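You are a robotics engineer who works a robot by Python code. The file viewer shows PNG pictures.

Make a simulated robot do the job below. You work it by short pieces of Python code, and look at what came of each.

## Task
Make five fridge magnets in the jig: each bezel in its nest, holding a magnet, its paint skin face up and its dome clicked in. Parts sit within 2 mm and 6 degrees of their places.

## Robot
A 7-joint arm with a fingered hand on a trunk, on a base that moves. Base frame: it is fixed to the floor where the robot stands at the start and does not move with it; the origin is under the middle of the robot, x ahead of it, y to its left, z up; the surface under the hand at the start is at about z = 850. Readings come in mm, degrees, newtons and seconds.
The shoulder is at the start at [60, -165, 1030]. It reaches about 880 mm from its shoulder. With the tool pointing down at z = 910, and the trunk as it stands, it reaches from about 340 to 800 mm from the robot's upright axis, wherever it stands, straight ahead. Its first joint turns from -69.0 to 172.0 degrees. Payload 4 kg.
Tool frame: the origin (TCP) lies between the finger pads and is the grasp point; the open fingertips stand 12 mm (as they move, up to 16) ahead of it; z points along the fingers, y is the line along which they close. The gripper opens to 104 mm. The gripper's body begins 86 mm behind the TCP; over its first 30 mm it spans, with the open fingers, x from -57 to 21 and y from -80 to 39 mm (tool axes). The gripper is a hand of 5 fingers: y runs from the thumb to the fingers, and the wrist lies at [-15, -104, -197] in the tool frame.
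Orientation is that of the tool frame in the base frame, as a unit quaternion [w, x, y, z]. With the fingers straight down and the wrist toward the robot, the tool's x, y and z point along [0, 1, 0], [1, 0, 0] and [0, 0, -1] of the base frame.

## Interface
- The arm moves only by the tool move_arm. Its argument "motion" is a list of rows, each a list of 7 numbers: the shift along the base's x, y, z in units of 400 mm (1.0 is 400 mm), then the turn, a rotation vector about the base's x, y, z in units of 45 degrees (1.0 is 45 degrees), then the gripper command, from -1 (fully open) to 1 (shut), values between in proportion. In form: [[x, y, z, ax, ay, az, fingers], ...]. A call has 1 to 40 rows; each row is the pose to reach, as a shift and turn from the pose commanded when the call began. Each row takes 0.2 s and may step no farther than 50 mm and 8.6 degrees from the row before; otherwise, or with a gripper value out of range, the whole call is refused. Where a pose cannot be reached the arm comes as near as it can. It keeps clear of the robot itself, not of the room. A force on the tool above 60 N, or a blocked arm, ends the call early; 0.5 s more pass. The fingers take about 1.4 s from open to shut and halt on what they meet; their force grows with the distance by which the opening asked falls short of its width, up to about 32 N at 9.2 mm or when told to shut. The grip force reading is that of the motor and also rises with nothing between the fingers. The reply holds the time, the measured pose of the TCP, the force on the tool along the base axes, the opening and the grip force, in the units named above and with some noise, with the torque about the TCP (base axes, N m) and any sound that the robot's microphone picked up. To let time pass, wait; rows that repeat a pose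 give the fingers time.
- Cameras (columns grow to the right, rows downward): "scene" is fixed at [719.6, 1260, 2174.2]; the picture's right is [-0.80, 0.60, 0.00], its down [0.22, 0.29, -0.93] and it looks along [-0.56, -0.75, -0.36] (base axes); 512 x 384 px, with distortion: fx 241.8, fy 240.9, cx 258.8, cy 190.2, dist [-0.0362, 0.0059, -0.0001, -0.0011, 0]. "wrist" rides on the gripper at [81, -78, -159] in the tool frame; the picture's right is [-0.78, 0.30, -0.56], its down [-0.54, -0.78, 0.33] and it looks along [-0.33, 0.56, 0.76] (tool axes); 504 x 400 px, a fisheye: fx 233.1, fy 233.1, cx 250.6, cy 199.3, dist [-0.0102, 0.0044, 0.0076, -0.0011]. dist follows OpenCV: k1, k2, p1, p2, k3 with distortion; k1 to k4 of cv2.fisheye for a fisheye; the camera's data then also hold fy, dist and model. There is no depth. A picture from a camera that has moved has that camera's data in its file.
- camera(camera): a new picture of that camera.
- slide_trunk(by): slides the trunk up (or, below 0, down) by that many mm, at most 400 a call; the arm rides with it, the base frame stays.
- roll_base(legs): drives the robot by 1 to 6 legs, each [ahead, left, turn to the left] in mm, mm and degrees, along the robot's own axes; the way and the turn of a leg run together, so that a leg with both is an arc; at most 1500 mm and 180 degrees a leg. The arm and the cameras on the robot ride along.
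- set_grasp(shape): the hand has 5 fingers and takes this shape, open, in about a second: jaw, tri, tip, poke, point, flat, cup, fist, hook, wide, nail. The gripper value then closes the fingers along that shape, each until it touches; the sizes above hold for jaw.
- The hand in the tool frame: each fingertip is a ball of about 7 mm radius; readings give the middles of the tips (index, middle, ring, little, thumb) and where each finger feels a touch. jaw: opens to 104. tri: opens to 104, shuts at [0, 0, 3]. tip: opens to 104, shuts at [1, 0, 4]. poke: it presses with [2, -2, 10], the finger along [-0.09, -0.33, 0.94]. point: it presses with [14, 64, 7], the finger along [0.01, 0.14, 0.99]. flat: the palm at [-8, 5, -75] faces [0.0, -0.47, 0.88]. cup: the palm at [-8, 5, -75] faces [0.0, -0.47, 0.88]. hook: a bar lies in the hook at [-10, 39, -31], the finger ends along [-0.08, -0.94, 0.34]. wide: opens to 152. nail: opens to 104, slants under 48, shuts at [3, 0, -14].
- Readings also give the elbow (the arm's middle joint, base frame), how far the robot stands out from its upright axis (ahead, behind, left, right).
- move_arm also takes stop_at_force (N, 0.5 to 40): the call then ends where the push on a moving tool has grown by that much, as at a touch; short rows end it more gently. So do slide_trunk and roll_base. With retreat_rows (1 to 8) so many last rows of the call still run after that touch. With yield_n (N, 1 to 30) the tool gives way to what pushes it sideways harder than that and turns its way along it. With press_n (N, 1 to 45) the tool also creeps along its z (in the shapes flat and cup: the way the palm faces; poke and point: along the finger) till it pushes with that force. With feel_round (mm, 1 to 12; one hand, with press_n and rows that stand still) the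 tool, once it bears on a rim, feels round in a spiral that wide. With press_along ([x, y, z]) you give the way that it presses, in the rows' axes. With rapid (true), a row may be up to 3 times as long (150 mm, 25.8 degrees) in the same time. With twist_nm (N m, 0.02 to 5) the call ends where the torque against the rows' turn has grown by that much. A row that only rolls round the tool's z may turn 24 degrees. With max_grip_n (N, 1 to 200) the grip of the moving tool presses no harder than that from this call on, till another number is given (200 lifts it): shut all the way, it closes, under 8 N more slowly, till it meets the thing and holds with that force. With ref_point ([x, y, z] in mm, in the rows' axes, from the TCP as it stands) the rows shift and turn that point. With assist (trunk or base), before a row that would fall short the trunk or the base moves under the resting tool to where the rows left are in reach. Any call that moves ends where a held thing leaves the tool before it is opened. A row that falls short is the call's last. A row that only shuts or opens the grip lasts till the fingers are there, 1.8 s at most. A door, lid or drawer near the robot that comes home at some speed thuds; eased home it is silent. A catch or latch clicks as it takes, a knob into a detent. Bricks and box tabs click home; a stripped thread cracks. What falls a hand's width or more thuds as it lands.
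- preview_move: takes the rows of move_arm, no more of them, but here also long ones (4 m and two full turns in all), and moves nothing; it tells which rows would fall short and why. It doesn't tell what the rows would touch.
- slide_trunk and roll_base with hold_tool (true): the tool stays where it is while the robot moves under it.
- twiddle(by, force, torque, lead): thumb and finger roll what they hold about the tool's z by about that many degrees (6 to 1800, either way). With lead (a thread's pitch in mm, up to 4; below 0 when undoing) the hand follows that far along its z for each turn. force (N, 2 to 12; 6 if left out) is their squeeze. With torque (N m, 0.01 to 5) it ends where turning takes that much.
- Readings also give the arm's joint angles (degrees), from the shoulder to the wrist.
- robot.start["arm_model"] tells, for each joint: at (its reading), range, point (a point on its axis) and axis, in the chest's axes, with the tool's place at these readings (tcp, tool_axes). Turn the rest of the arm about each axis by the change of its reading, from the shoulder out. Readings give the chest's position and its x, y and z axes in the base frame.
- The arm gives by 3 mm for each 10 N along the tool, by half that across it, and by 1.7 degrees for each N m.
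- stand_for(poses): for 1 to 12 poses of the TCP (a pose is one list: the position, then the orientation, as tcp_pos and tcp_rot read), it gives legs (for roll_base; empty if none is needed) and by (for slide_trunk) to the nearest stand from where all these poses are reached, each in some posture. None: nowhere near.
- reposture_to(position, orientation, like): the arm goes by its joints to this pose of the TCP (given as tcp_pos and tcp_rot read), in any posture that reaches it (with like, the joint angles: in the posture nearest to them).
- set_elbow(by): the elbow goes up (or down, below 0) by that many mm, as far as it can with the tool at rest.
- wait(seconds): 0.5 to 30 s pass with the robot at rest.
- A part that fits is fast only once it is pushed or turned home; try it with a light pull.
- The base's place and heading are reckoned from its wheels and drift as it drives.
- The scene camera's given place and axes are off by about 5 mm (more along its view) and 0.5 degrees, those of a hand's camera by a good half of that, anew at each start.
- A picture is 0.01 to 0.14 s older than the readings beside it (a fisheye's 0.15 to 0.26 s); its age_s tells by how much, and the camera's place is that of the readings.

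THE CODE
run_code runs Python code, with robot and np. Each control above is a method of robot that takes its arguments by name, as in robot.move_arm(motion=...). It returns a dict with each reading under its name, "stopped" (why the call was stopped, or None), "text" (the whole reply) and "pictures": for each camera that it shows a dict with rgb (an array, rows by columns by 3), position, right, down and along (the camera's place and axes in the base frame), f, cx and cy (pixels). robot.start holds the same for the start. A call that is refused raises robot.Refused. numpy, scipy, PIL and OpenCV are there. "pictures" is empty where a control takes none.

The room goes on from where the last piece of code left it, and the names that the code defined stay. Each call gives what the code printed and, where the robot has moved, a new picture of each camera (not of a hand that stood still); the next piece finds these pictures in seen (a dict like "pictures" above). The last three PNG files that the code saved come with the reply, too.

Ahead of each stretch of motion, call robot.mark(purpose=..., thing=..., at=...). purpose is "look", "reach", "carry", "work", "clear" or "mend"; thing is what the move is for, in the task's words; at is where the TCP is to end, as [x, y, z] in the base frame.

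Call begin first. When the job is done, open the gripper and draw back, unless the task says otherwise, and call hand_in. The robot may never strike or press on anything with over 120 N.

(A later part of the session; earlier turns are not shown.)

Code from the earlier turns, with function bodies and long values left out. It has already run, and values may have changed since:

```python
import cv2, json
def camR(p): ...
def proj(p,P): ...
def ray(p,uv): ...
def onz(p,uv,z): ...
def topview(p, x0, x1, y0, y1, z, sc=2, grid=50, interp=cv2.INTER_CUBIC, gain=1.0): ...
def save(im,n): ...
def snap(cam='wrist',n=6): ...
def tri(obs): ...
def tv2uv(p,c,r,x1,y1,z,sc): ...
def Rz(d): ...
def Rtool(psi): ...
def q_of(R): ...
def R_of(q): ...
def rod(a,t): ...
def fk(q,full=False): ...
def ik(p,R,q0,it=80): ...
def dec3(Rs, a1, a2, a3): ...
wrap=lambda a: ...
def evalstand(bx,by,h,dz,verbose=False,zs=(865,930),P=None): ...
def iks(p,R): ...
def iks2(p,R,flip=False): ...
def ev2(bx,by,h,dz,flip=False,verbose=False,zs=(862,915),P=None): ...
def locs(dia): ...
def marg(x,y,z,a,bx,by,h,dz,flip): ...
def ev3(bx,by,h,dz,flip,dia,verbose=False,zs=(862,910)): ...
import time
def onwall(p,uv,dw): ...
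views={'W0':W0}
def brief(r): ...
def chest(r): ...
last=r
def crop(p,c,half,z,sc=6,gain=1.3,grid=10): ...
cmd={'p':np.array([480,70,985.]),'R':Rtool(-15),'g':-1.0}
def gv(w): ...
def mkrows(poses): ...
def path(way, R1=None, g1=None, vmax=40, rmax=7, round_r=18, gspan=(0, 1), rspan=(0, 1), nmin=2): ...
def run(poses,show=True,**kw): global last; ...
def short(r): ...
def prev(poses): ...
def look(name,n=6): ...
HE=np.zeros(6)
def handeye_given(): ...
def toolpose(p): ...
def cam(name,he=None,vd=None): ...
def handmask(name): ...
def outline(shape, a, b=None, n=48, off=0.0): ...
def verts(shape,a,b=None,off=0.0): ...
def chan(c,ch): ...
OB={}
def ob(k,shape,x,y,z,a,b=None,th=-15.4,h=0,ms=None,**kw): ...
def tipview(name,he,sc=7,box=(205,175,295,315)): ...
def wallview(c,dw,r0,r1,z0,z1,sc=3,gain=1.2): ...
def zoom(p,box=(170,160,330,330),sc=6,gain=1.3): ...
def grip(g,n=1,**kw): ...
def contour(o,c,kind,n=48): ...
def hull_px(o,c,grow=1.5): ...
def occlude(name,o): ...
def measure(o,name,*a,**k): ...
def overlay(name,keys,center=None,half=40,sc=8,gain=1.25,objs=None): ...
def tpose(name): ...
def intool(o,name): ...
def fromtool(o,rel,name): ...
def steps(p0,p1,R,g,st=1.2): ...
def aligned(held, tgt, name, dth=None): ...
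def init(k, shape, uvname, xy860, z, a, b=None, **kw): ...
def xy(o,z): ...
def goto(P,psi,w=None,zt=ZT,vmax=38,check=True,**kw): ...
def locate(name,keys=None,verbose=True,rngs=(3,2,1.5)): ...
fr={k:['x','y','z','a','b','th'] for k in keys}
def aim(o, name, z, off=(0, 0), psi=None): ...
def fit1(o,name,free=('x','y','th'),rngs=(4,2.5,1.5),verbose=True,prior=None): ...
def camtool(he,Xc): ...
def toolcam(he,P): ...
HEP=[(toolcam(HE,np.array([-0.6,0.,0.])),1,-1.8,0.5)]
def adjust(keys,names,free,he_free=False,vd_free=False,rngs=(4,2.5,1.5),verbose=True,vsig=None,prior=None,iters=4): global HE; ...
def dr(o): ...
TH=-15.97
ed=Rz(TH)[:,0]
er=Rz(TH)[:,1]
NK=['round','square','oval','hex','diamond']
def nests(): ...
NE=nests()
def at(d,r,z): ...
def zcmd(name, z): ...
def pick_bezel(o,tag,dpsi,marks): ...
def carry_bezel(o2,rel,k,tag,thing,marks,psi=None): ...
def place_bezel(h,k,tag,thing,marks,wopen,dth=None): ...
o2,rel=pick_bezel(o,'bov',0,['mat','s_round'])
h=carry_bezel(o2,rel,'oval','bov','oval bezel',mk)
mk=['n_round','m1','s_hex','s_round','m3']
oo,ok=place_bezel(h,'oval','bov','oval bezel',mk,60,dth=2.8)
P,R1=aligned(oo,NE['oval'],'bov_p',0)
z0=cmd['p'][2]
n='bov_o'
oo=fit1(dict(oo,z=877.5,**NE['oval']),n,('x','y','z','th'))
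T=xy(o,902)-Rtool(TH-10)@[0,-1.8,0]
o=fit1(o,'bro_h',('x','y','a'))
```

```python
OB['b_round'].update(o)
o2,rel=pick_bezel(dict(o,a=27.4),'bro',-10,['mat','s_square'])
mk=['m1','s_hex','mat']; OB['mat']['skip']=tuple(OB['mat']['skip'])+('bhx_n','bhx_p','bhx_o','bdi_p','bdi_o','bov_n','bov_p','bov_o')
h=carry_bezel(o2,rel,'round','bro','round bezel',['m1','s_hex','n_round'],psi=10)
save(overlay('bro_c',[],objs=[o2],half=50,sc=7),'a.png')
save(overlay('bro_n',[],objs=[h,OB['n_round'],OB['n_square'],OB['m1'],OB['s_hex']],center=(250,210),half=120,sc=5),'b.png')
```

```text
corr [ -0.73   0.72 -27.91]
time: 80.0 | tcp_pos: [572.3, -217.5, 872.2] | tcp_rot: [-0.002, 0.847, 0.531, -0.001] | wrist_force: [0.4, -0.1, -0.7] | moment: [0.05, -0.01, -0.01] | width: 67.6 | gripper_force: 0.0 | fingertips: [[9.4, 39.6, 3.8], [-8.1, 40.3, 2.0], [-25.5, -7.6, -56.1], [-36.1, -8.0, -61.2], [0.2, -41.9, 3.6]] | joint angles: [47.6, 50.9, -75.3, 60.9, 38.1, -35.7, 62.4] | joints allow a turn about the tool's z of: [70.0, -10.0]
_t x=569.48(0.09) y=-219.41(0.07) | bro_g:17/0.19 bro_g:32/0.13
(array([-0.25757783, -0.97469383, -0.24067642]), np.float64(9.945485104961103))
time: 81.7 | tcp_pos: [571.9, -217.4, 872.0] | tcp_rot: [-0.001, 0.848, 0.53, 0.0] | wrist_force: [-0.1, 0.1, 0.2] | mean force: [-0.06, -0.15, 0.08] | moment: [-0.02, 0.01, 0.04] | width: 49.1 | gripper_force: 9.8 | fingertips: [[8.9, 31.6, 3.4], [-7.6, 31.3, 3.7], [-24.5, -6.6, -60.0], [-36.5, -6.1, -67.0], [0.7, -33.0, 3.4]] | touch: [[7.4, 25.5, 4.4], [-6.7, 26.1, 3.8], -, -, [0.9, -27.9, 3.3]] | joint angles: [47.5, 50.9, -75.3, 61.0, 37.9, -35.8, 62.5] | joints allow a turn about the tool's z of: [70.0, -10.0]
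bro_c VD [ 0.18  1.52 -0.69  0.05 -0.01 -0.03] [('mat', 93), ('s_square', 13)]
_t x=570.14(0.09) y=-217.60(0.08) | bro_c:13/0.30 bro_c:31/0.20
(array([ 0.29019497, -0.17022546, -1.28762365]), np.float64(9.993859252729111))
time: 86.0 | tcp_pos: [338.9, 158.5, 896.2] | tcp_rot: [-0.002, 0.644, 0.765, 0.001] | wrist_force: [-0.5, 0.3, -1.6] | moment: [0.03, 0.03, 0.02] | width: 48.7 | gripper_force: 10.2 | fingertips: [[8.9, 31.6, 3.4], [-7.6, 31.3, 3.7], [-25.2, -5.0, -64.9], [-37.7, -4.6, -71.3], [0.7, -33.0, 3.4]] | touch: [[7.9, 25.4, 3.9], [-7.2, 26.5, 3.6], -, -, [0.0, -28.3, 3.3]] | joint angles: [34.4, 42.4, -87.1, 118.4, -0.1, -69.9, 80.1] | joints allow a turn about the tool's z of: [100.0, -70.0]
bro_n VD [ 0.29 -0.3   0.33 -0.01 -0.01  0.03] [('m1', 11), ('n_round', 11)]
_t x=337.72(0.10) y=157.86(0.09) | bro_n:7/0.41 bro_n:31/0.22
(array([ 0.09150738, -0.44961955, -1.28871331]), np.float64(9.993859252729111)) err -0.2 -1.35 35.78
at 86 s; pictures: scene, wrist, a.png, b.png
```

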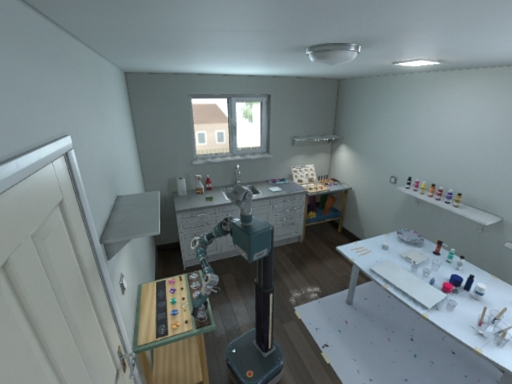

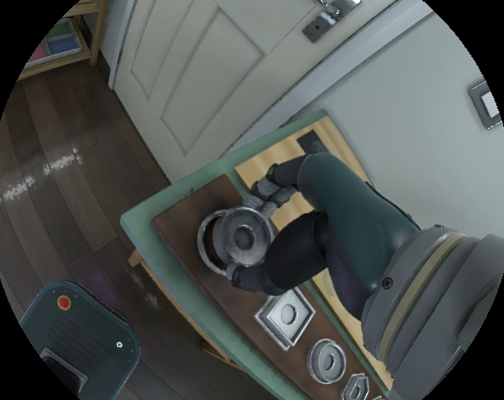

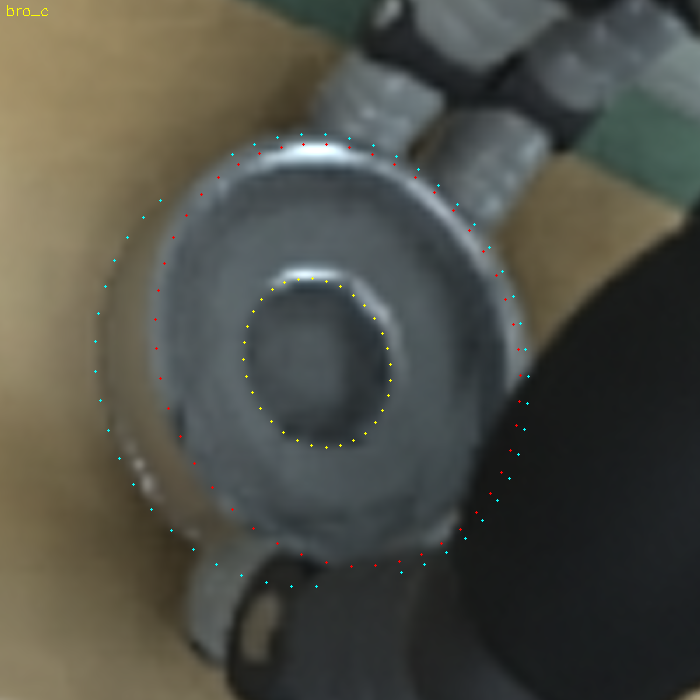

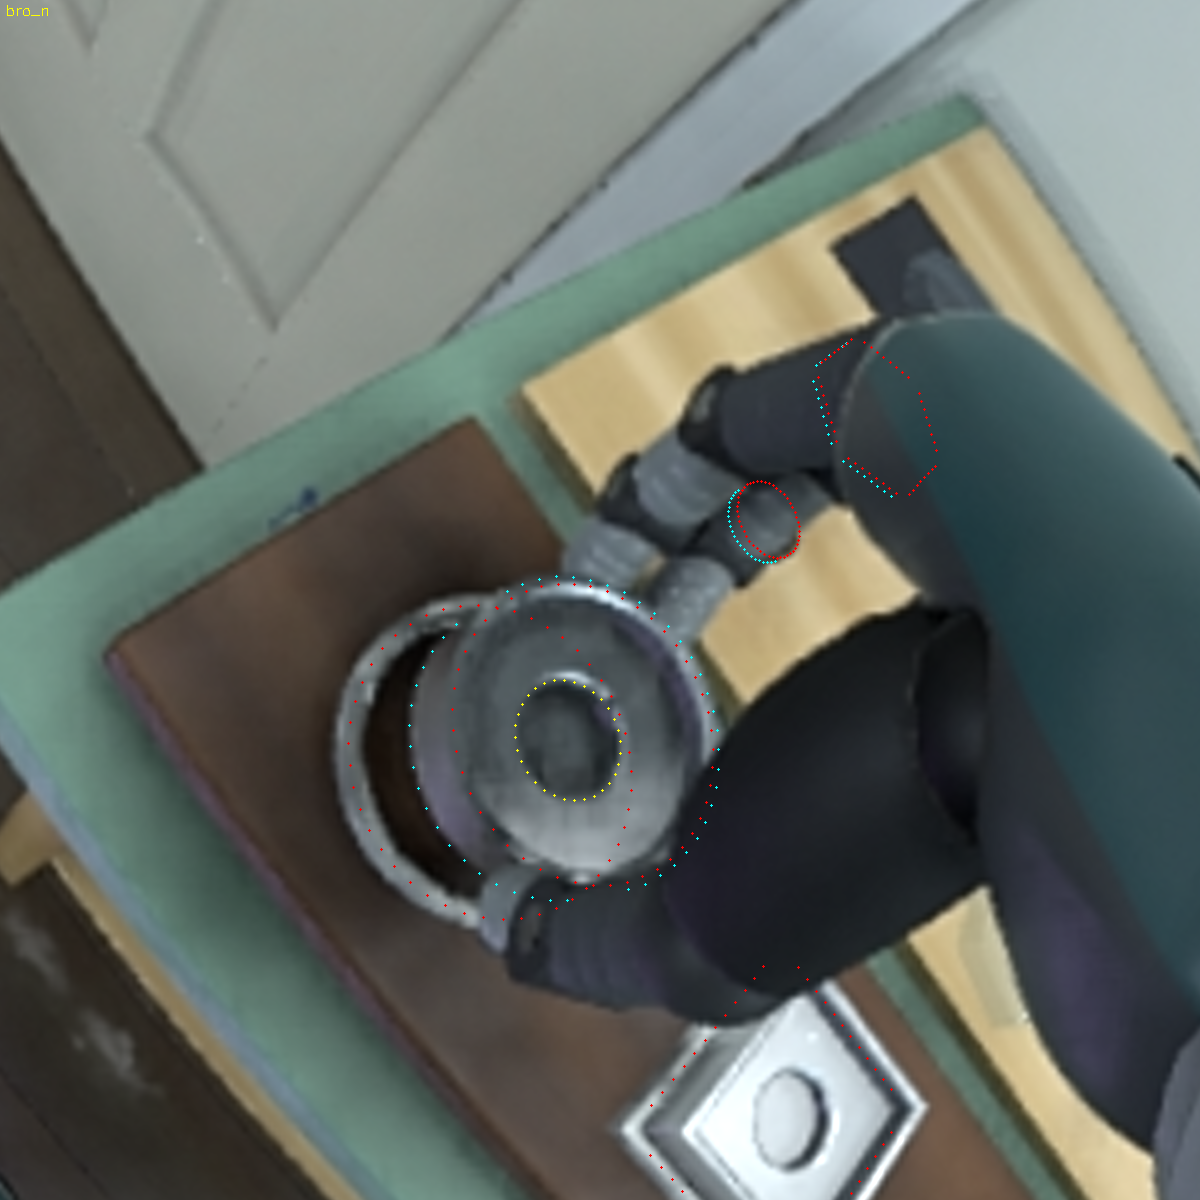

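```python
def handmask(name):
    p=views[name]
    if 'mask2' in p: return p['mask2']
    m=np.zeros((400,504),np.uint8); cv2.circle(m,(250,199),250,1,-1); m[:3]=0;m[-3:]=0;m[:,:3]=0;m[:,-3:]=0
    cv2.fillPoly(m,[np.array([(295,163),(320,148),(347,160),(422,220),(504,213),(504,400),(335,400),(352,355),(328,276),(300,291),(275,299),(260,296),(260,262),(272,234),(301,207),(295,190)])],0)
    t,R=toolpose(p); ft=np.array(p['r']['fingertips']); c=cam(name,None,np.zeros(6)); uv=proj(c,t+ft@R.T).round().astype(int)
    cv2.line(m,(int(uv[4][0]),int(uv[4][1])-1),(275,278),0,28)
    act=[i for i in range(4) if ft[i,2]>-35]
    for i in act:
        cv2.polylines(m,[np.array([uv[i]+[2,-3],(uv[i]*.45+np.array([272,172])*.55+(uv[i]-uv[0])*.45).astype(int),(np.array([283,171])+(uv[i]-uv[0])*.8).astype(int),(310,166)+(uv[i]-uv[0])])],False,0,21)
    p['mask2']=m; return m
_chan=chan
def chan(c,ch):
    if ch=='green': im=c['rgb'].astype(np.float32); return 150*(im[...,1]-im[...,0])/(im.sum(2)/3+25)
    return _chan(c,ch)
X=at(281,47,862.5); ob('jig','rect',X[0],X[1],862.5,253,45,th=TH,h=12,ms=[('sil','green',1,dict(minG=3))],n=200,sig=.5)
X=at(505,47.5,858.6); ob('board','rect',X[0],X[1],858.6,257,152,th=TH,h=8,ms=[('sil','green',1,dict(minG=3))],n=240,sig=.5)
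c=cam('W2')
for nm,uv,z in (('jig',[[112,264],[73,304]],862.5),('board',[[121,252],[227,154]],858.6)):
    X=onz(c,uv,z); print(nm,np.c_[X@ed,X@er].round(1))
c=cam('bdi_n'); X=onz(c,[[95+810/5,120+310/5]],858.6); print(np.c_[X@ed,X@er].round(1))
save(np.hstack([overlay('W2',['jig','board'],center=(200,270),half=150,sc=2.3),overlay('bro_n',['jig','board'],center=(250,250),half=150,sc=2.3)]),'a.png')
save(np.hstack([views[n]['rgb']*(0.5+0.5*handmask(n)[...,None]) for n in('bro_n','bro_h','W3')]),'b.png')
```

```text
jig [[325.  305.5]
 [233.3 307.6]]
board [[349.9 308.7]
 [654.  308.6]]
[[ 347.9 -210.1]]
at 86 s; pictures: a.png, b.png
```

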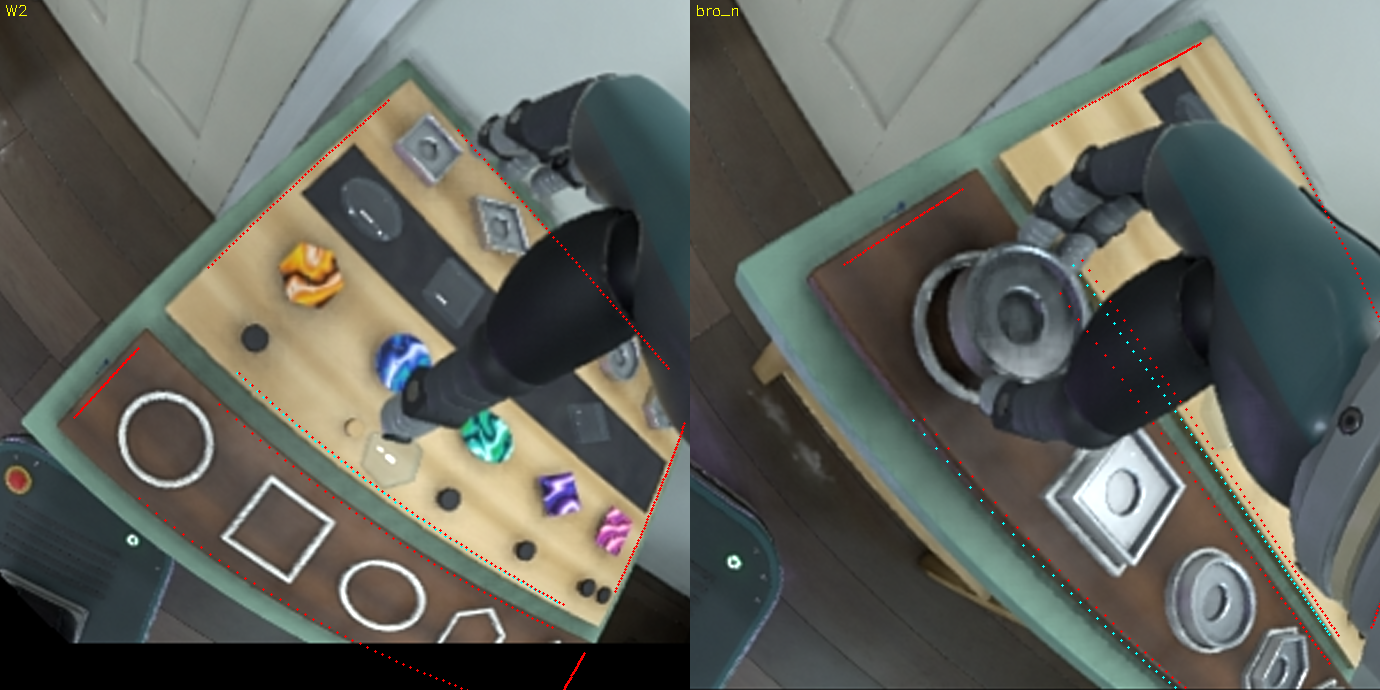

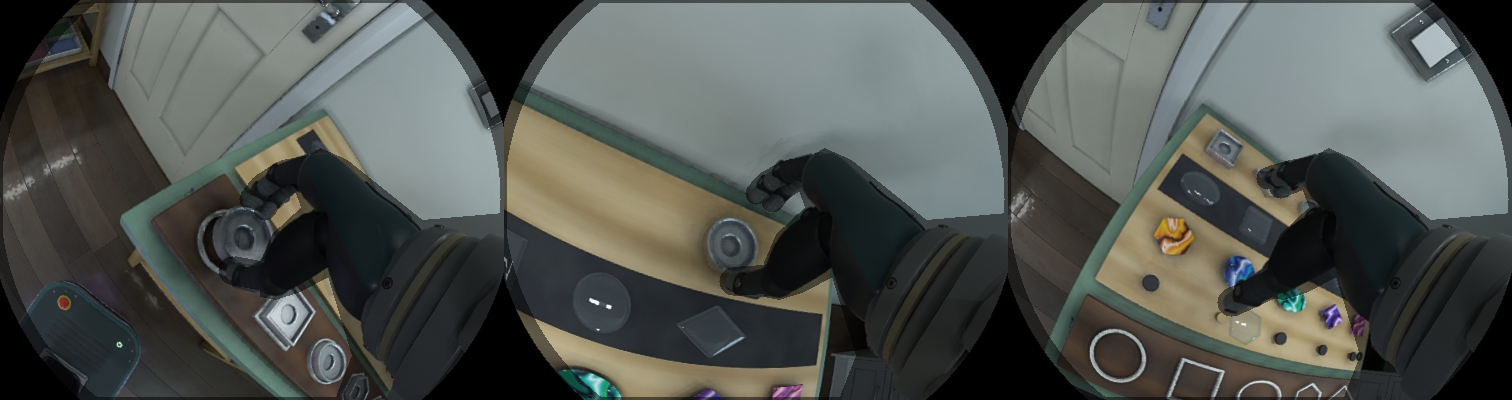

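```python
_outline=outline
def outline(shape,a,b=None,n=48,off=0.0):
    if shape!='rect': return _outline(shape,a,b,n,off)
    V=verts(shape,a,b); P=[];N=[]
    for i,m in enumerate((14,70,14,70)):
        A,B=V[i],V[(i+1)%4]; d=B-A; L=np.linalg.norm(d); nn=np.array([d[1],-d[0]])/L
        t=np.linspace(5/L,1-5/L,m)[:,None]; P.append(A+d*t); N.append(np.tile(nn,(m,1)))
    return np.concatenate(P),np.concatenate(N)
X=at(280,47,862.5); ob('jig','rect',X[0],X[1],862.5,260,45.5,th=TH,h=12,ms=[('sil',None,'rgb',dict(minG=4))],sig=.5)
X=at(502,48,858.6); ob('board','rect',X[0],X[1],858.6,260,152.5,th=TH,h=8,ms=[('top','gray',-1,dict(minG=4))],sig=.5)
names=['W0','W2','W3','bsq_h','bsq_g','bsq_n','bsq_p2','bdi_h','bdi_c','bdi_n','bdi_o','bhx_h','bhx_c','bhx_n','bhx_o','bov_h','bov_c','bov_n','bov_o','bro_h','bro_c','bro_n']
adjust(['jig','board'],names,{'jig':['x','y','z','a','b','th','h'],'board':['x','y','z','a','b','th']},rngs=(3,2,1.5))
tm=lambda n:views[n]['r']['time']
OB['n_square'].pop('only'); OB['n_square']['t1']=tm('bsq_n'); OB['n_hex']['t1']=tm('bhx_n'); OB['n_oval']['t1']=tm('bov_n'); OB['n_round']['t1']=tm('bro_n')
OB['mat']['skip']=tuple(OB['mat']['skip'])+('bro_n',)
for k in('b_square','b_sq0','b_diamond'): pass
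OB['B_square'].update(NE['square'],z=877.3,t0=tm('bsq_o'),sig=.5,skip=('bov_n','bov_p','bov_o')); OB['B_square'].pop('only',None)
keys=['mat','jig','board','n_round','n_square','n_oval','n_hex','m1','m3','m4','m5','m2','s_hex','s_diamond','s_square','b_sq0','b_diamond']
fr.update(jig=['x','y','z','a','b','th','h'],board=['x','y','z','a','b','th'])
HEP.append((toolcam(HE,np.array([0.3,-0.9,0.])),1,-1.3,0.4)); HEP.append((toolcam(HE,np.array([0.2,-0.3,0.])),0,0.3,0.8))
t0=time.time(); M=adjust(keys,names,fr,True,True,rngs=(3,2,1.5),verbose=2,iters=3); print(time.time()-t0)
for k in keys: print(k,dr(OB[k]),end='; ')
save(np.hstack([overlay('bov_n',['jig','board'],center=(200,200),half=150,sc=2.3),overlay('bro_n',['jig','board'],center=(250,250),half=150,sc=2.3)]),'a.png')
```

```text
jig x=283.06(0.06) y=-32.70(0.19) z=861.79(0.15) a=259.38(0.22) b=48.06(0.05) th=-15.95(0.01) h=-2.19(0.41) | 12 fits, worst [(0.61, 'W3'), (0.93, 'W0')]
board x=496.26(0.04) y=-93.34(0.07) z=857.85(0.06) a=259.24(0.08) b=154.47(0.02) th=-15.90(0.01) | 22 fits, worst [(0.3, 'bsq_g'), (0.41, 'bdi_c')]
mat x=515.90(0.41) y=-98.39(0.51) z=858.40(2.56) a=249.83(0.24) b=35.00(0.04) th=-15.98(0.06) | 13 fits, worst [(0.1, 'bsq_g'), (0.1, 'bsq_h')]
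jig x=283.30(0.37) y=-32.01(0.50) z=860.78(2.56) a=259.85(0.34) b=48.13(0.08) th=-15.95(0.06) h=0.26(0.54) | 12 fits, worst [(0.29, 'bhx_n'), (0.88, 'W0')]
board x=496.69(0.40) y=-92.84(0.51) z=857.28(2.56) a=259.53(0.25) b=154.84(0.15) th=-15.92(0.06) | 22 fits, worst [(0.23, 'bsq_h'), (0.39, 'bsq_g')]
n_round x=337.90(0.39) y=160.11(0.48) z=867.34(2.56) a=30.50(0.04) | 7 fits, worst [(0.11, 'bsq_n'), (0.11, 'bsq_p2')]
n_square x=310.56(0.38) y=64.02(0.46) z=867.44(2.57) a=27.80(0.06) th=-15.86(0.24) | W0:37/0.01 W2:48/0.09 W3:33/0.10
n_oval x=283.12(0.36) y=-31.92(0.45) z=867.39(2.56) a=36.61(0.06) b=26.76(0.05) th=-15.83(0.21) | 9 fits, worst [(0.2, 'W2'), (0.21, 'bsq_p2')]
n_hex x=255.76(0.38) y=-127.74(0.46) z=868.15(2.56) a=29.11(0.05) th=-15.86(0.20) | 5 fits, worst [(0.1, 'W3'), (0.1, 'bdi_o')]
m1 x=431.40(0.40) y=133.57(0.49) z=869.75(2.56) a=9.82(0.04) h=3.54(0.15) | 8 fits, worst [(0.1, 'bro_n'), (0.1, 'bsq_n')]
m3 x=376.39(0.37) y=-58.56(0.46) z=869.68(2.56) a=9.85(0.04) h=3.55(0.16) | 10 fits, worst [(0.1, 'bhx_n'), (0.1, 'bov_o')]
m4 x=348.99(0.39) y=-154.49(0.47) z=869.83(2.56) a=9.83(0.05) h=3.49(0.21) | 7 fits, worst [(0.1, 'bhx_n'), (0.11, 'bhx_o')]
m5 x=321.58(0.43) y=-250.24(0.52) z=869.98(2.56) a=9.88(0.08) h=3.33(0.25) | 7 fits, worst [(0.15, 'W0'), (0.29, 'bhx_n')]
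m2 x=314.27(0.46) y=-287.89(0.56) z=862.44(2.57) a=9.77(0.09) h=3.18(0.27) | 5 fits, worst [(0.1, 'bdi_n'), (0.1, 'bdi_o')]
s_hex x=494.14(0.42) y=115.88(0.52) z=868.32(2.56) a=21.92(0.07) th=-16.17(0.62) | 8 fits, worst [(0.25, 'W0'), (0.26, 'W3')]
s_diamond x=409.90(0.42) y=-177.39(0.51) z=867.85(2.56) a=31.64(0.31) b=24.99(0.21) th=-17.06(0.44) | 8 fits, worst [(0.28, 'W0'), (0.29, 'bro_h')]
s_square x=386.09(0.45) y=-269.03(0.52) z=868.40(2.56) a=20.55(0.08) th=-16.30(0.42) | 10 fits, worst [(0.26, 'W2'), (0.3, 'W0')]
b_sq0 x=651.22(0.58) y=70.87(0.60) z=873.60(2.60) th=-15.08(0.58) rw=1.21(0.11) pr=10.67(0.12) pd=7.48(0.28) | 6 fits, worst [(0.2, 'W2'), (0.2, 'W2')]
b_diamond x=624.49(0.45) y=-25.12(0.58) z=872.75(2.57) a=39.85(0.32) b=29.20(0.24) th=-15.94(0.32) | W0:48/0.30 W0:32/0.20 bdi_h:45/0.10 bdi_h:31/0.19
HE [-2.1   4.09 -3.21  0.22 -0.01 -0.26] [1.47 0.92 1.96 0.04 0.03 0.05]
W0 [-0.83  0.09  0.11  0.04  0.01 -0.1 ]
W2 [-1.36 -0.8  -0.58  0.02  0.03  0.13]
W3 [ 1.61  0.08 -0.64  0.06  0.05  0.05]
bsq_h [ 0.7   0.58 -0.54  0.02  0.    0.02]
bsq_g [ 0.64 -0.    0.31 -0.   -0.03  0.05]
bsq_n [ 0.6  -0.23 -0.71 -0.06 -0.02 -0.03]
bsq_p2 [-0.44  0.19 -1.02  0.01 -0.02 -0.03]
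bdi_h [-1.37 -0.25  2.32 -0.05  0.05  0.  ]
bdi_c [ 0.44 -0.49 -0.22 -0.01 -0.04 -0.02]
bdi_n [-0.25  0.35 -0.57 -0.01  0.07 -0.04]
bdi_o [ 0.29  0.4   0.11 -0.03 -0.   -0.1 ]
bhx_h [ 0.22 -0.69 -0.94 -0.01 -0.01  0.01]
bhx_c [-0.06  0.22 -1.16  0.   -0.01 -0.04]
bhx_n [-0.06  0.23 -0.46  0.06 -0.01 -0.06]
bhx_o [ 0.64 -1.17 -0.92  0.    0.07  0.05]
bov_h [ 0.12 -0.27  0.57 -0.02  0.03  0.04]
bov_c [-0.9   0.15 -0.29 -0.01  0.02  0.08]
bov_n [ 1.   -0.28 -0.1  -0.01 -0.06 -0.03]
bov_o [-1.02 -0.03  0.28  0.06 -0.03 -0.  ]
bro_h [-0.15 -0.03  3.69  0.   -0.01 -0.02]
bro_c [ 0.1   1.26 -0.58  0.04 -0.05  0.  ]
bro_n [-0.75  0.79  1.38 -0.03 -0.01 -0.06]
14.817968130111694
mat [523.06  47.35]; jig [281.18  47.17]; board [503.06  47.4 ]; n_round [280.81 246.89]; n_square [280.96 146.99]; n_oval [280.98  47.2 ]; n_hex [281.04 -52.44]; m1 [378.   247.11]; m3 [377.98  47.26]; m4 [378.03 -52.51]; m5 [ 378.02 -152.1 ]; m2 [ 381.35 -190.31]; s_hex [443.19 247.36]; s_diamond [442.89 -57.77]; s_square [ 445.21 -152.42]; b_sq0 [606.59 247.31]; b_diamond [607.3  147.67];
at 86 s; pictures: a.png
```

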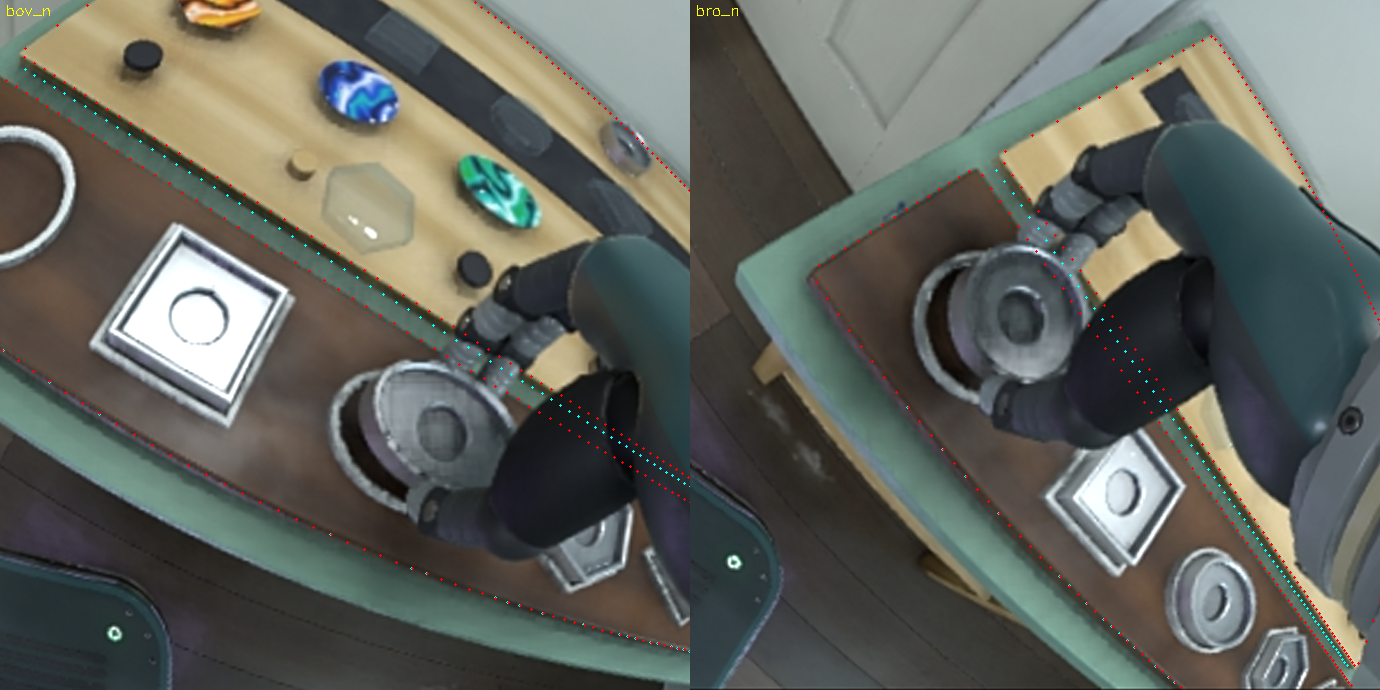

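```python
TH=-15.95; ed=Rz(TH)[:,0]; er=Rz(TH)[:,1]
NE=nests(); OB['n_diamond'].update(NE['diamond'])
mk=['jig','board','mat']
o2=fit1(dict(o2,z=872.8),'bro_c'); rel=intool(o2,'bro_c'); h=fit1(fromtool(o2,rel,'bro_n'),'bro_n'); print(intool(h,'bro_n'),h['x']-NE['round']['x'],h['y']-NE['round']['y'])
print(fit1(OB['n_round']|{'t1':1e9},'bro_n')['x'],NE['round'])
oo,ok=place_bezel(h,'round','bro','round bezel',['jig','board'],68,dth=0)
save(overlay('bro_o' if 'bro_o' in views else 'bro_p',[],objs=[oo,OB['n_round']],half=50,sc=7),'a.png'); print(ok)
```

```text
_t x=570.63(0.09) y=-217.33(0.08) | bro_c:17/0.41 bro_c:32/0.18
_t x=336.60(0.10) y=159.43(0.08) | bro_n:12/0.35 bro_n:31/0.20
(array([ 0.74572055, -0.32506925, -0.74145884]), np.float64(9.960775916628148)) -1.3134685810949236 -0.6056172802399828
_t x=337.24(0.19) y=161.12(0.18) | bro_n:11/0.20
337.236761712972 {'x': np.float64(337.9131091221904), 'y': np.float64(160.03648795240883), 'th': -15.95}
time: 88.8 | tcp_pos: [340.6, 158.8, 881.1] | tcp_rot: [-0.002, 0.644, 0.765, 0.001] | wrist_force: [-0.2, -0.2, -0.1] | moment: [-0.01, -0.01, 0.02] | width: 48.7 | gripper_force: 10.1 | fingertips: [[8.9, 31.6, 3.4], [-8.9, 29.9, 3.0], [-25.1, -4.4, -65.9], [-37.7, -4.6, -71.3], [-0.4, -33.5, 2.9]] | touch: [[7.9, 26.9, 4.2], [-7.7, 24.9, 3.1], -, -, [1.4, -28.4, 2.9]] | joint angles: [33.2, 41.7, -87.2, 115.6, -1.5, -67.9, 80.6] | joints allow a turn about the tool's z of: [70.0, -70.0] | stopped in row 7: the force on the tool changed by as much as was asked; the commanded pose now lies on the row's line, as far along as the tool got
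bro_p VD [-0.59  0.37  0.72  0.02 -0.04 -0.11] [('jig', 62), ('board', 49)]
_t x=336.74(0.10) y=159.58(0.09) | bro_p:11/0.51 bro_p:31/0.18
z 881.5 err [-1.18 -0.46]
time: 90.3 | tcp_pos: [340.7, 159.1, 881.4] | tcp_rot: [-0.002, 0.644, 0.765, 0.002] | wrist_force: [0.9, -0.5, 0.1] | mean force: [-0.03, 0.24, -0.32] | moment: [0.02, 0.02, -0.04] | width: 67.7 | gripper_force: 0.1 | fingertips: [[8.8, 41.0, 3.9], [-9.5, 39.9, 3.3], [-25.0, -7.1, -55.4], [-36.1, -8.4, -61.2], [0.4, -43.2, 3.3]] | joint angles: [33.2, 41.6, -87.2, 115.6, -1.5, -67.9, 80.5] | joints allow a turn about the tool's z of: [70.0, -70.0]
bro_o VD [-0.72  0.5   0.92  0.01 -0.04 -0.1 ] [('jig', 65), ('board', 48)]
_t x=337.38(0.31) y=159.60(0.21) z=875.99(0.54) | bro_o:25/0.26 bro_o:30/0.22
seated z 876.0 err [-0.53 -0.43]
True
at 90 s; pictures: scene, wrist, a.png
```

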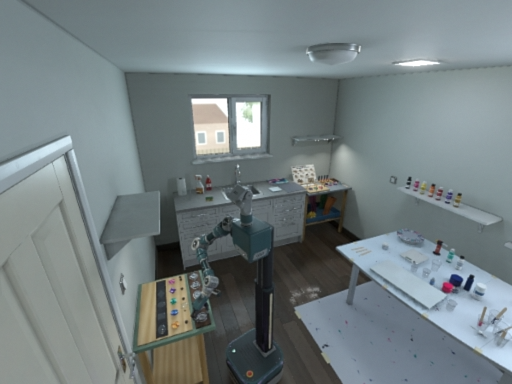

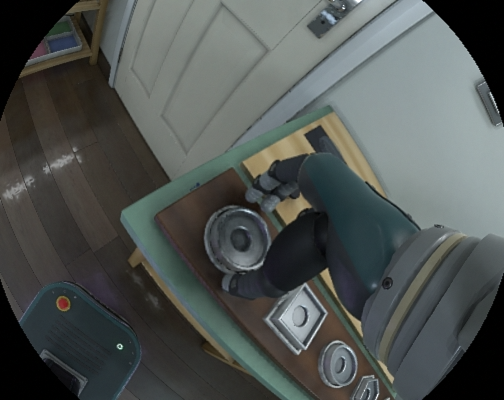

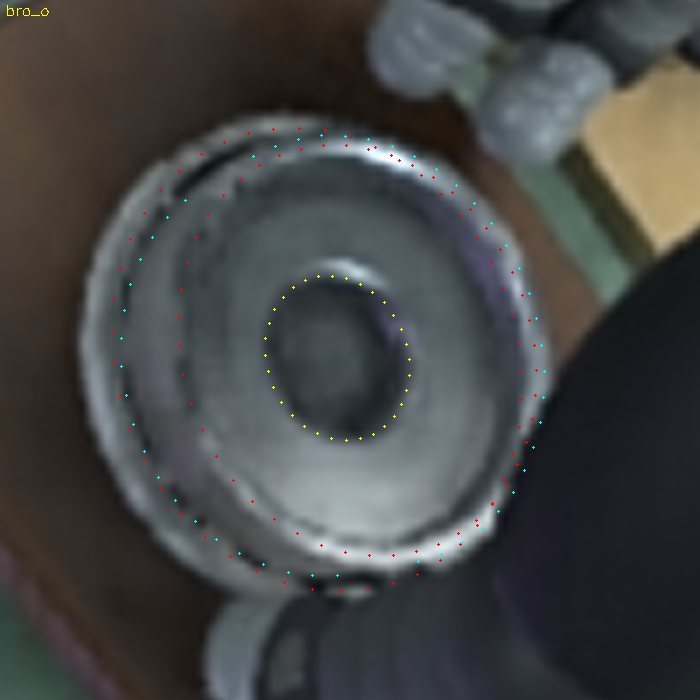

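```python
o=OB['m1']; T=xy(o,900)-Rtool(-10)@[0.5,-1,0]
robot.mark(purpose='reach',thing='magnet for the round bezel',at=[T[0],T[1],872])
goto(T,-10,zt=905,vmax=30)
last=robot.set_grasp(shape='tip'); cmd['g']=-1.0; print(short(last))
p=look('m1_h'); locate('m1_h',['board','mat','s_hex','jig'])
o=fit1(o,'m1_h',('x','y')); print(intool(o,'m1_h'))
save(overlay('m1_h',[],objs=[o],half=75,sc=6),'a.png')
```

```text
time: 92.3 | tcp_pos: [432.9, 131.8, 899.9] | tcp_rot: [0.0, 0.765, 0.644, 0.001] | wrist_force: [-0.4, 0.4, 0.2] | moment: [-0.01, 0.01, 0.05] | width: 67.2 | gripper_force: 0.1 | fingertips: [[8.8, 41.0, 3.9], [-9.5, 39.9, 3.3], [-25.0, -7.1, -55.4], [-36.1, -8.4, -61.2], [-0.1, -41.8, 3.9]] | joint angles: [37.6, 36.5, -78.2, 105.8, 7.1, -76.1, 85.8] | joints allow a turn about the tool's z of: [100.0, -70.0]
time: 93.2 | tcp_pos: [432.1, 132.4, 897.9] | tcp_rot: [0.0, 0.764, 0.645, 0.0] | wrist_force: [-0.2, 0.3, -0.4] | moment: [0.0, -0.04, 0.0] | width: 102.1 | gripper_force: 0.0 | fingertips: [[0.1, 57.3, 2.3], [-8.7, -2.7, -45.2], [-25.0, -7.1, -55.4], [-36.1, -8.4, -61.2], [1.0, -58.9, 2.0]] | joint angles: [37.6, 36.6, -78.2, 105.8, 7.0, -76.0, 85.8]
m1_h VD [-1.02 -1.03  0.55 -0.02  0.   -0.06] [('board', 72), ('mat', 36), ('s_hex', 32), ('jig', 62)]
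_t x=431.55(0.08) y=133.43(0.08) | m1_h:48/0.10
(array([ 0.99460459, -0.71578048, 29.21259024]), np.float64(-5.723807952111562))
at 93 s; pictures: scene, wrist, a.png
```

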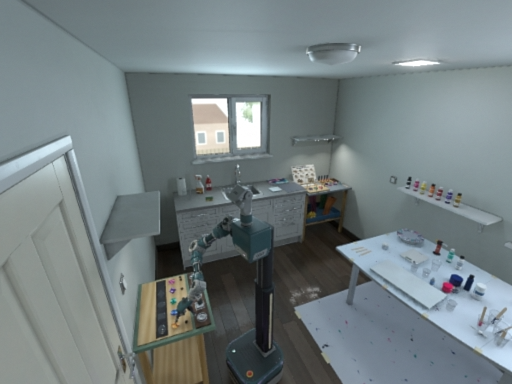

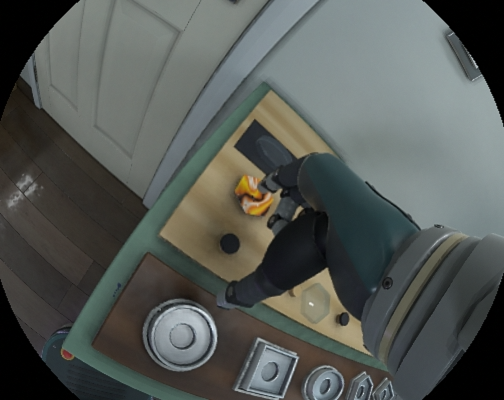

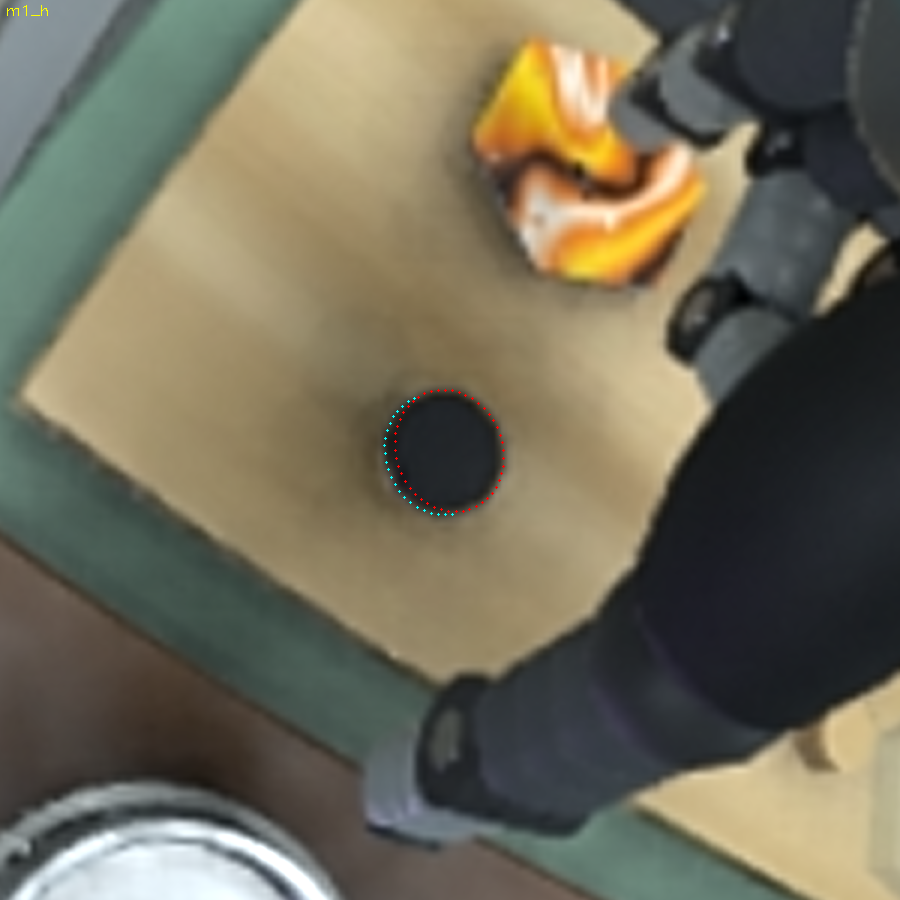

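```python
P,R1=aim(o,'m1_h',873.5,(0.5,-1.0)); print(P-cmd['p'])
ps=path([P+[0,0,14],P],R1,gv(32),vmax=12,gspan=(0,.45),round_r=5,nmin=8)
run(ps,stop_at_force=3)
p=look('m1_g'); locate('m1_g',['board','mat','s_hex','jig']); o1=fit1(o,'m1_g',('x','y')); print(intool(o1,'m1_g'),tpose('m1_g')[0])
save(overlay('m1_g',[],objs=[o1],half=45,sc=10),'a.png')
```

```text
[  0.29093674   0.43617549 -26.5       ]
time: 95.3 | tcp_pos: [431.2, 133.7, 872.3] | tcp_rot: [0.0, 0.764, 0.645, 0.0] | wrist_force: [0.4, -0.9, -0.4] | moment: [-0.03, -0.05, 0.03] | width: 32.4 | gripper_force: 0.1 | fingertips: [[1.7, 22.6, 4.9], [-9.4, -4.6, -46.9], [-25.2, -7.1, -54.5], [-36.1, -8.4, -61.2], [0.6, -24.8, 2.9]] | joint angles: [35.6, 35.1, -78.8, 101.5, 4.6, -72.7, 86.6] | joints allow a turn about the tool's z of: [110.0, -70.0]
m1_g VD [-0.02 -0.68 -0.68  0.03  0.05 -0.03] [('board', 78), ('mat', 34), ('s_hex', 21), ('jig', 54)]
_t x=431.60(0.07) y=133.36(0.08) | m1_g:48/0.10
(array([ 0.23481535, -0.06801504,  2.20531017]), np.float64(-5.70671399065985)) [431.63717024 133.11896179 871.95519179]
at 95 s; pictures: scene, wrist, a.png
```

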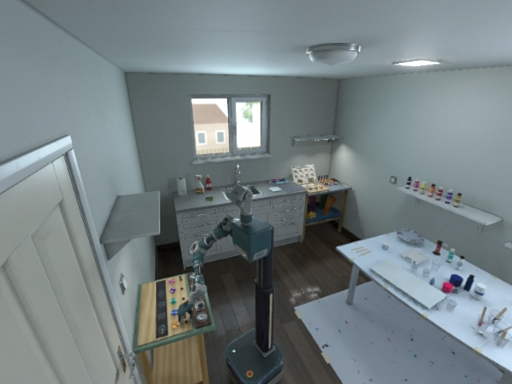

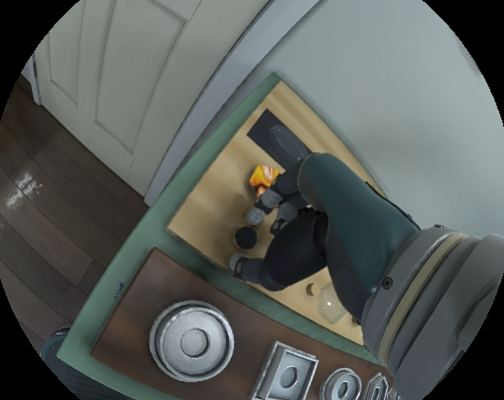

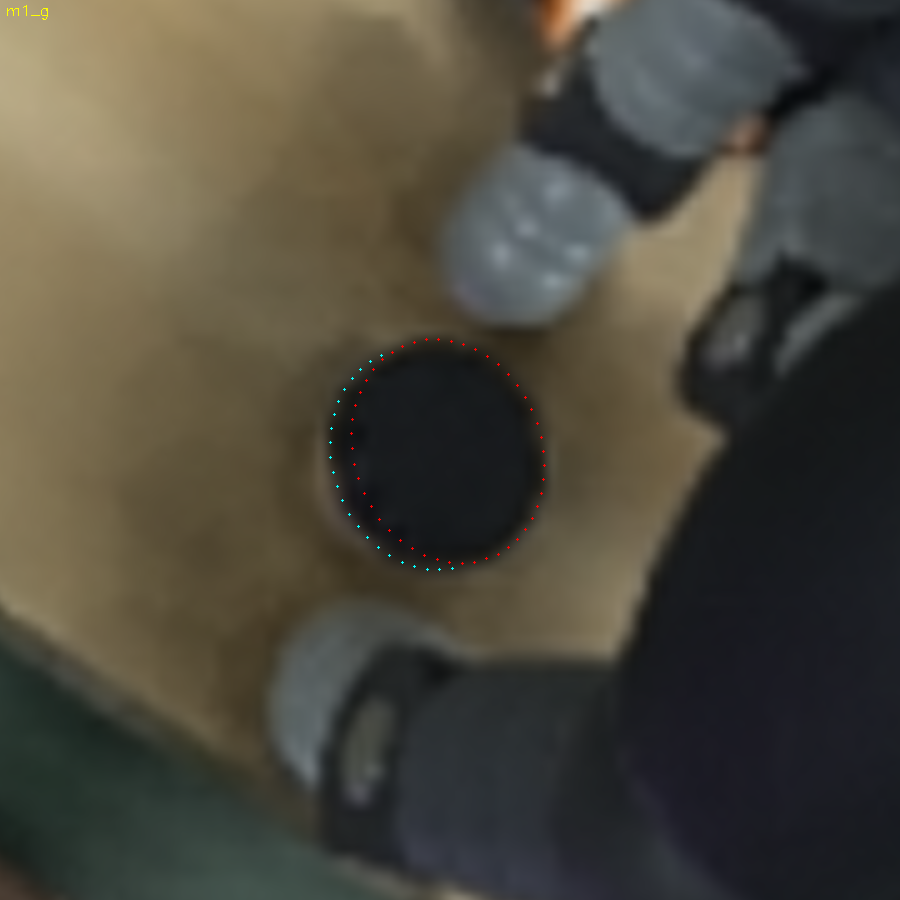

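```python
grip(1.0,max_grip_n=5)
p=look('m1_c'); locate('m1_c',['board','mat','s_hex','jig']); o2=fit1(o1,'m1_c',('x','y')); print(intool(o2,'m1_c'),tpose('m1_c')[0])
save(overlay('m1_c',[],objs=[o2],half=35,sc=10),'a.png')
for k in NK: OB['B_'+k].update(z=876.6,pd=7.2,sig=.5); 
b=fit1(OB['B_round'],['m1_h','m1_g','m1_c','bro_o'],('x','y','z','a','pr','pd')); print(NE['round'])
save(np.hstack([overlay(n,[],objs=[b],half=50,sc=7) for n in('m1_h','m1_c')]),'b.png')
```

```text
time: 96.9 | tcp_pos: [431.5, 133.5, 872.3] | tcp_rot: [0.0, 0.764, 0.645, 0.0] | wrist_force: [1.1, -0.1, -0.7] | mean force: [0.12, 0.01, 0.02] | moment: [-0.01, 0.03, 0.01] | width: 15.7 | gripper_force: 5.0 | fingertips: [[0.5, 13.8, 3.9], [-9.2, -2.9, -51.9], [-25.8, -6.3, -60.0], [-35.6, -8.2, -65.5], [0.1, -15.3, 2.6]] | touch: [[-0.1, 10.2, 4.1], -, -, -, [1.7, -9.7, 3.8]] | joint angles: [35.7, 35.1, -78.7, 101.5, 4.6, -72.7, 86.6] | joints allow a turn about the tool's z of: [110.0, -70.0]
m1_c VD [-0.13 -0.59 -0.49  0.03  0.02 -0.02] [('board', 80), ('mat', 34), ('s_hex', 18), ('jig', 54)]
_t x=432.81(0.20) y=133.06(0.09) | m1_c:21/0.12
(array([0.27880366, 0.92532135, 2.38335049]), np.float64(-5.708814952362886)) [431.85760472 132.94336637 872.13494947]
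_t x=338.17(0.19) y=160.34(0.49) z=877.81(1.20) a=27.66(0.20) pr=11.45(0.10) pd=7.54(0.21) | 6 fits, worst [(0.2, 'm1_g'), (0.21, 'm1_c')]
{'x': np.float64(337.9131091221904), 'y': np.float64(160.03648795240883), 'th': -15.95}
at 97 s; pictures: scene, wrist, a.png, b.png
```

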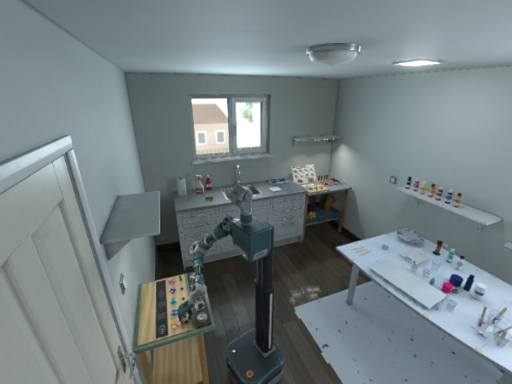

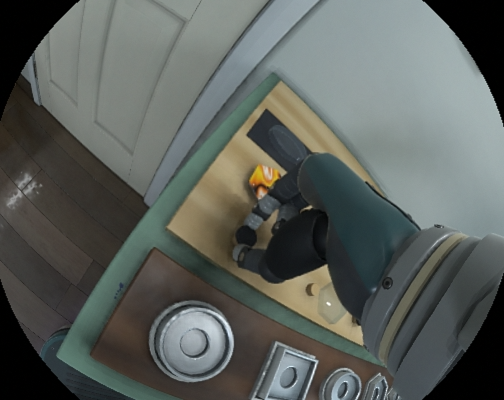

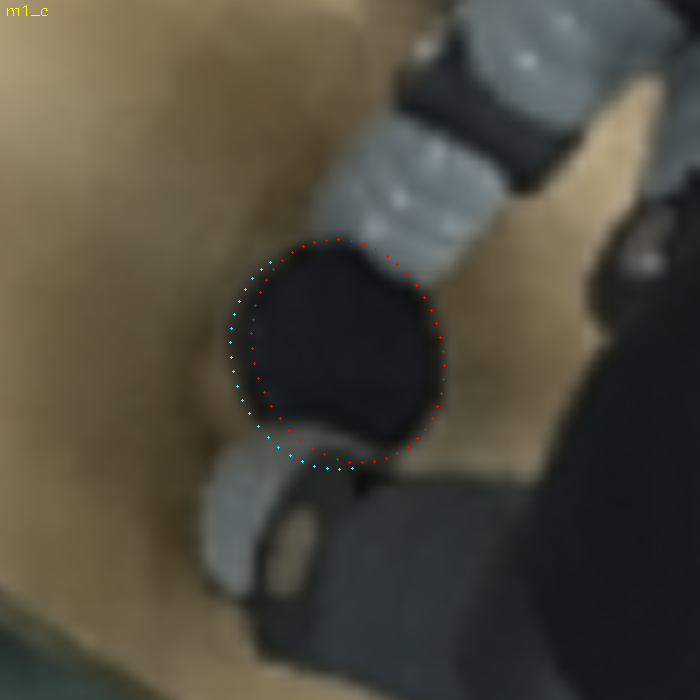

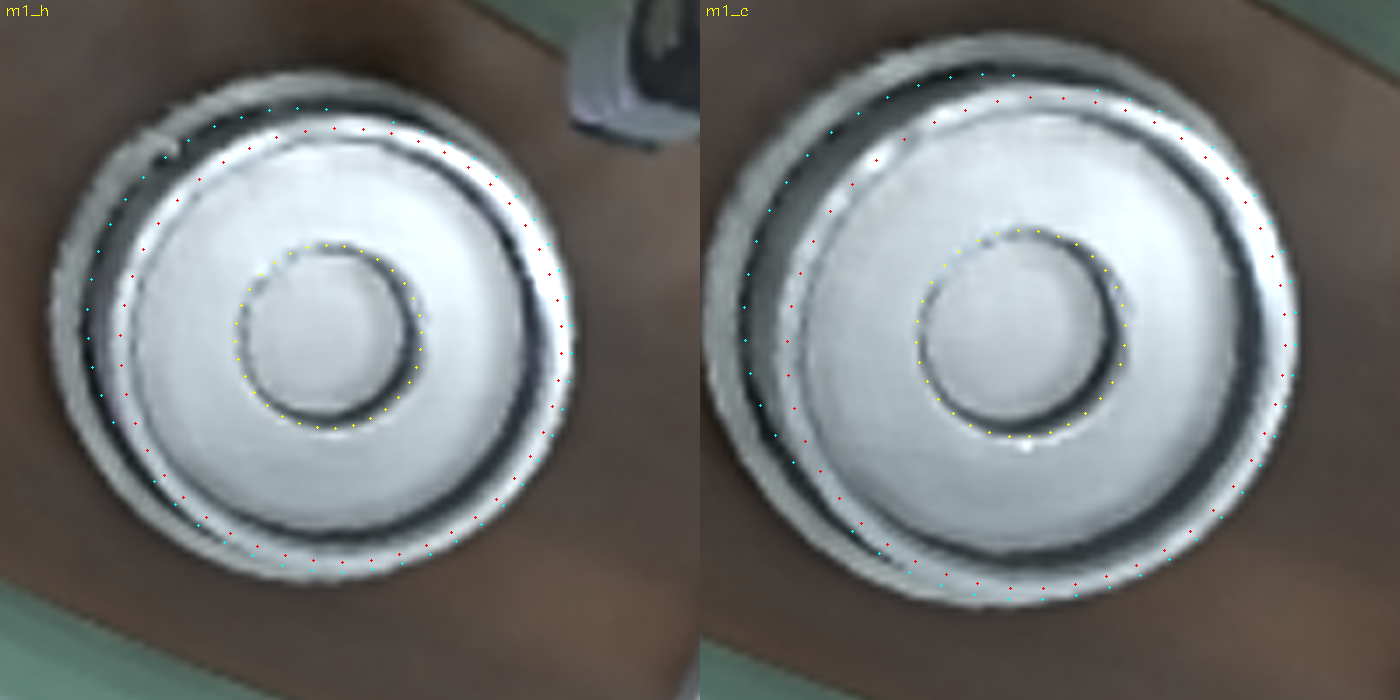

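```python
OB['B_round']=fit1(dict(OB['B_round'],a=27.6),['m1_h','m1_g','m1_c'],('x','y','pr'))|dict(t0=tm('bro_o'))
OB['m1']['t1']=tm('m1_g')
def carry_part(o2,rel,k,tag,thing,psi,zh,zend,marks=('jig','board'),zt=900,vmax=34):
    B=OB['B_'+k]; T=xy(B,zh)-Rtool(psi)@np.r_[rel[0][:2],0]
    robot.mark(purpose='carry',thing=thing,at=[T[0],T[1],zend])
    goto(T,psi,zt=zt,vmax=vmax)
    n=tag+'_n'; look(n); occlude(n,fromtool(o2,rel,n)); locate(n,list(marks)); return n
rel=intool(o2,'m1_c')
n=carry_part(o2,rel,'round','m1','magnet for the round bezel',-16,893,881,('jig','board','mat','s_hex'),zt=899,vmax=28)
h=fit1(fromtool(o2,rel,n),n,('x','y')); print(intool(h,n))
b=fit1(OB['B_round'],n,('x','y'))
save(overlay(n,[],objs=[h,OB['B_round']],half=48,sc=10),'a.png')
```

```text
_t x=338.04(0.04) y=159.96(0.04) pr=11.52(0.05) | 6 fits, worst [(0.36, 'm1_c'), (0.37, 'm1_g')]
time: 98.7 | tcp_pos: [337.1, 160.0, 891.3] | tcp_rot: [-0.001, 0.798, 0.603, 0.001] | wrist_force: [0.3, -0.4, 0.8] | moment: [0.01, 0.03, 0.0] | width: 15.7 | gripper_force: 5.1 | fingertips: [[0.3, 14.6, 3.7], [-9.3, -2.6, -57.5], [-25.0, -5.7, -64.0], [-37.5, -6.4, -69.1], [0.1, -15.3, 2.6]] | touch: [[-0.2, 9.6, 4.5], -, -, -, [0.8, -10.2, 3.0]] | joint angles: [29.2, 33.9, -82.4, 115.3, -3.5, -90.3, 97.1] | joints allow a turn about the tool's z of: [40.0, -100.0]
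m1_n VD [-0.83 -0.81  1.38 -0.   -0.04 -0.02] [('jig', 57), ('board', 90), ('mat', 67), ('s_hex', 40)]
_t x=337.49(0.19) y=159.83(0.12) | m1_n:16/0.11
(array([0.48052314, 1.1947932 , 2.38400315]), np.float64(-5.708814952362884))
_t x=337.32(0.21) y=159.33(0.16) | m1_n:16/0.34 m1_n:11/0.31
at 99 s; pictures: scene, wrist, a.png
```

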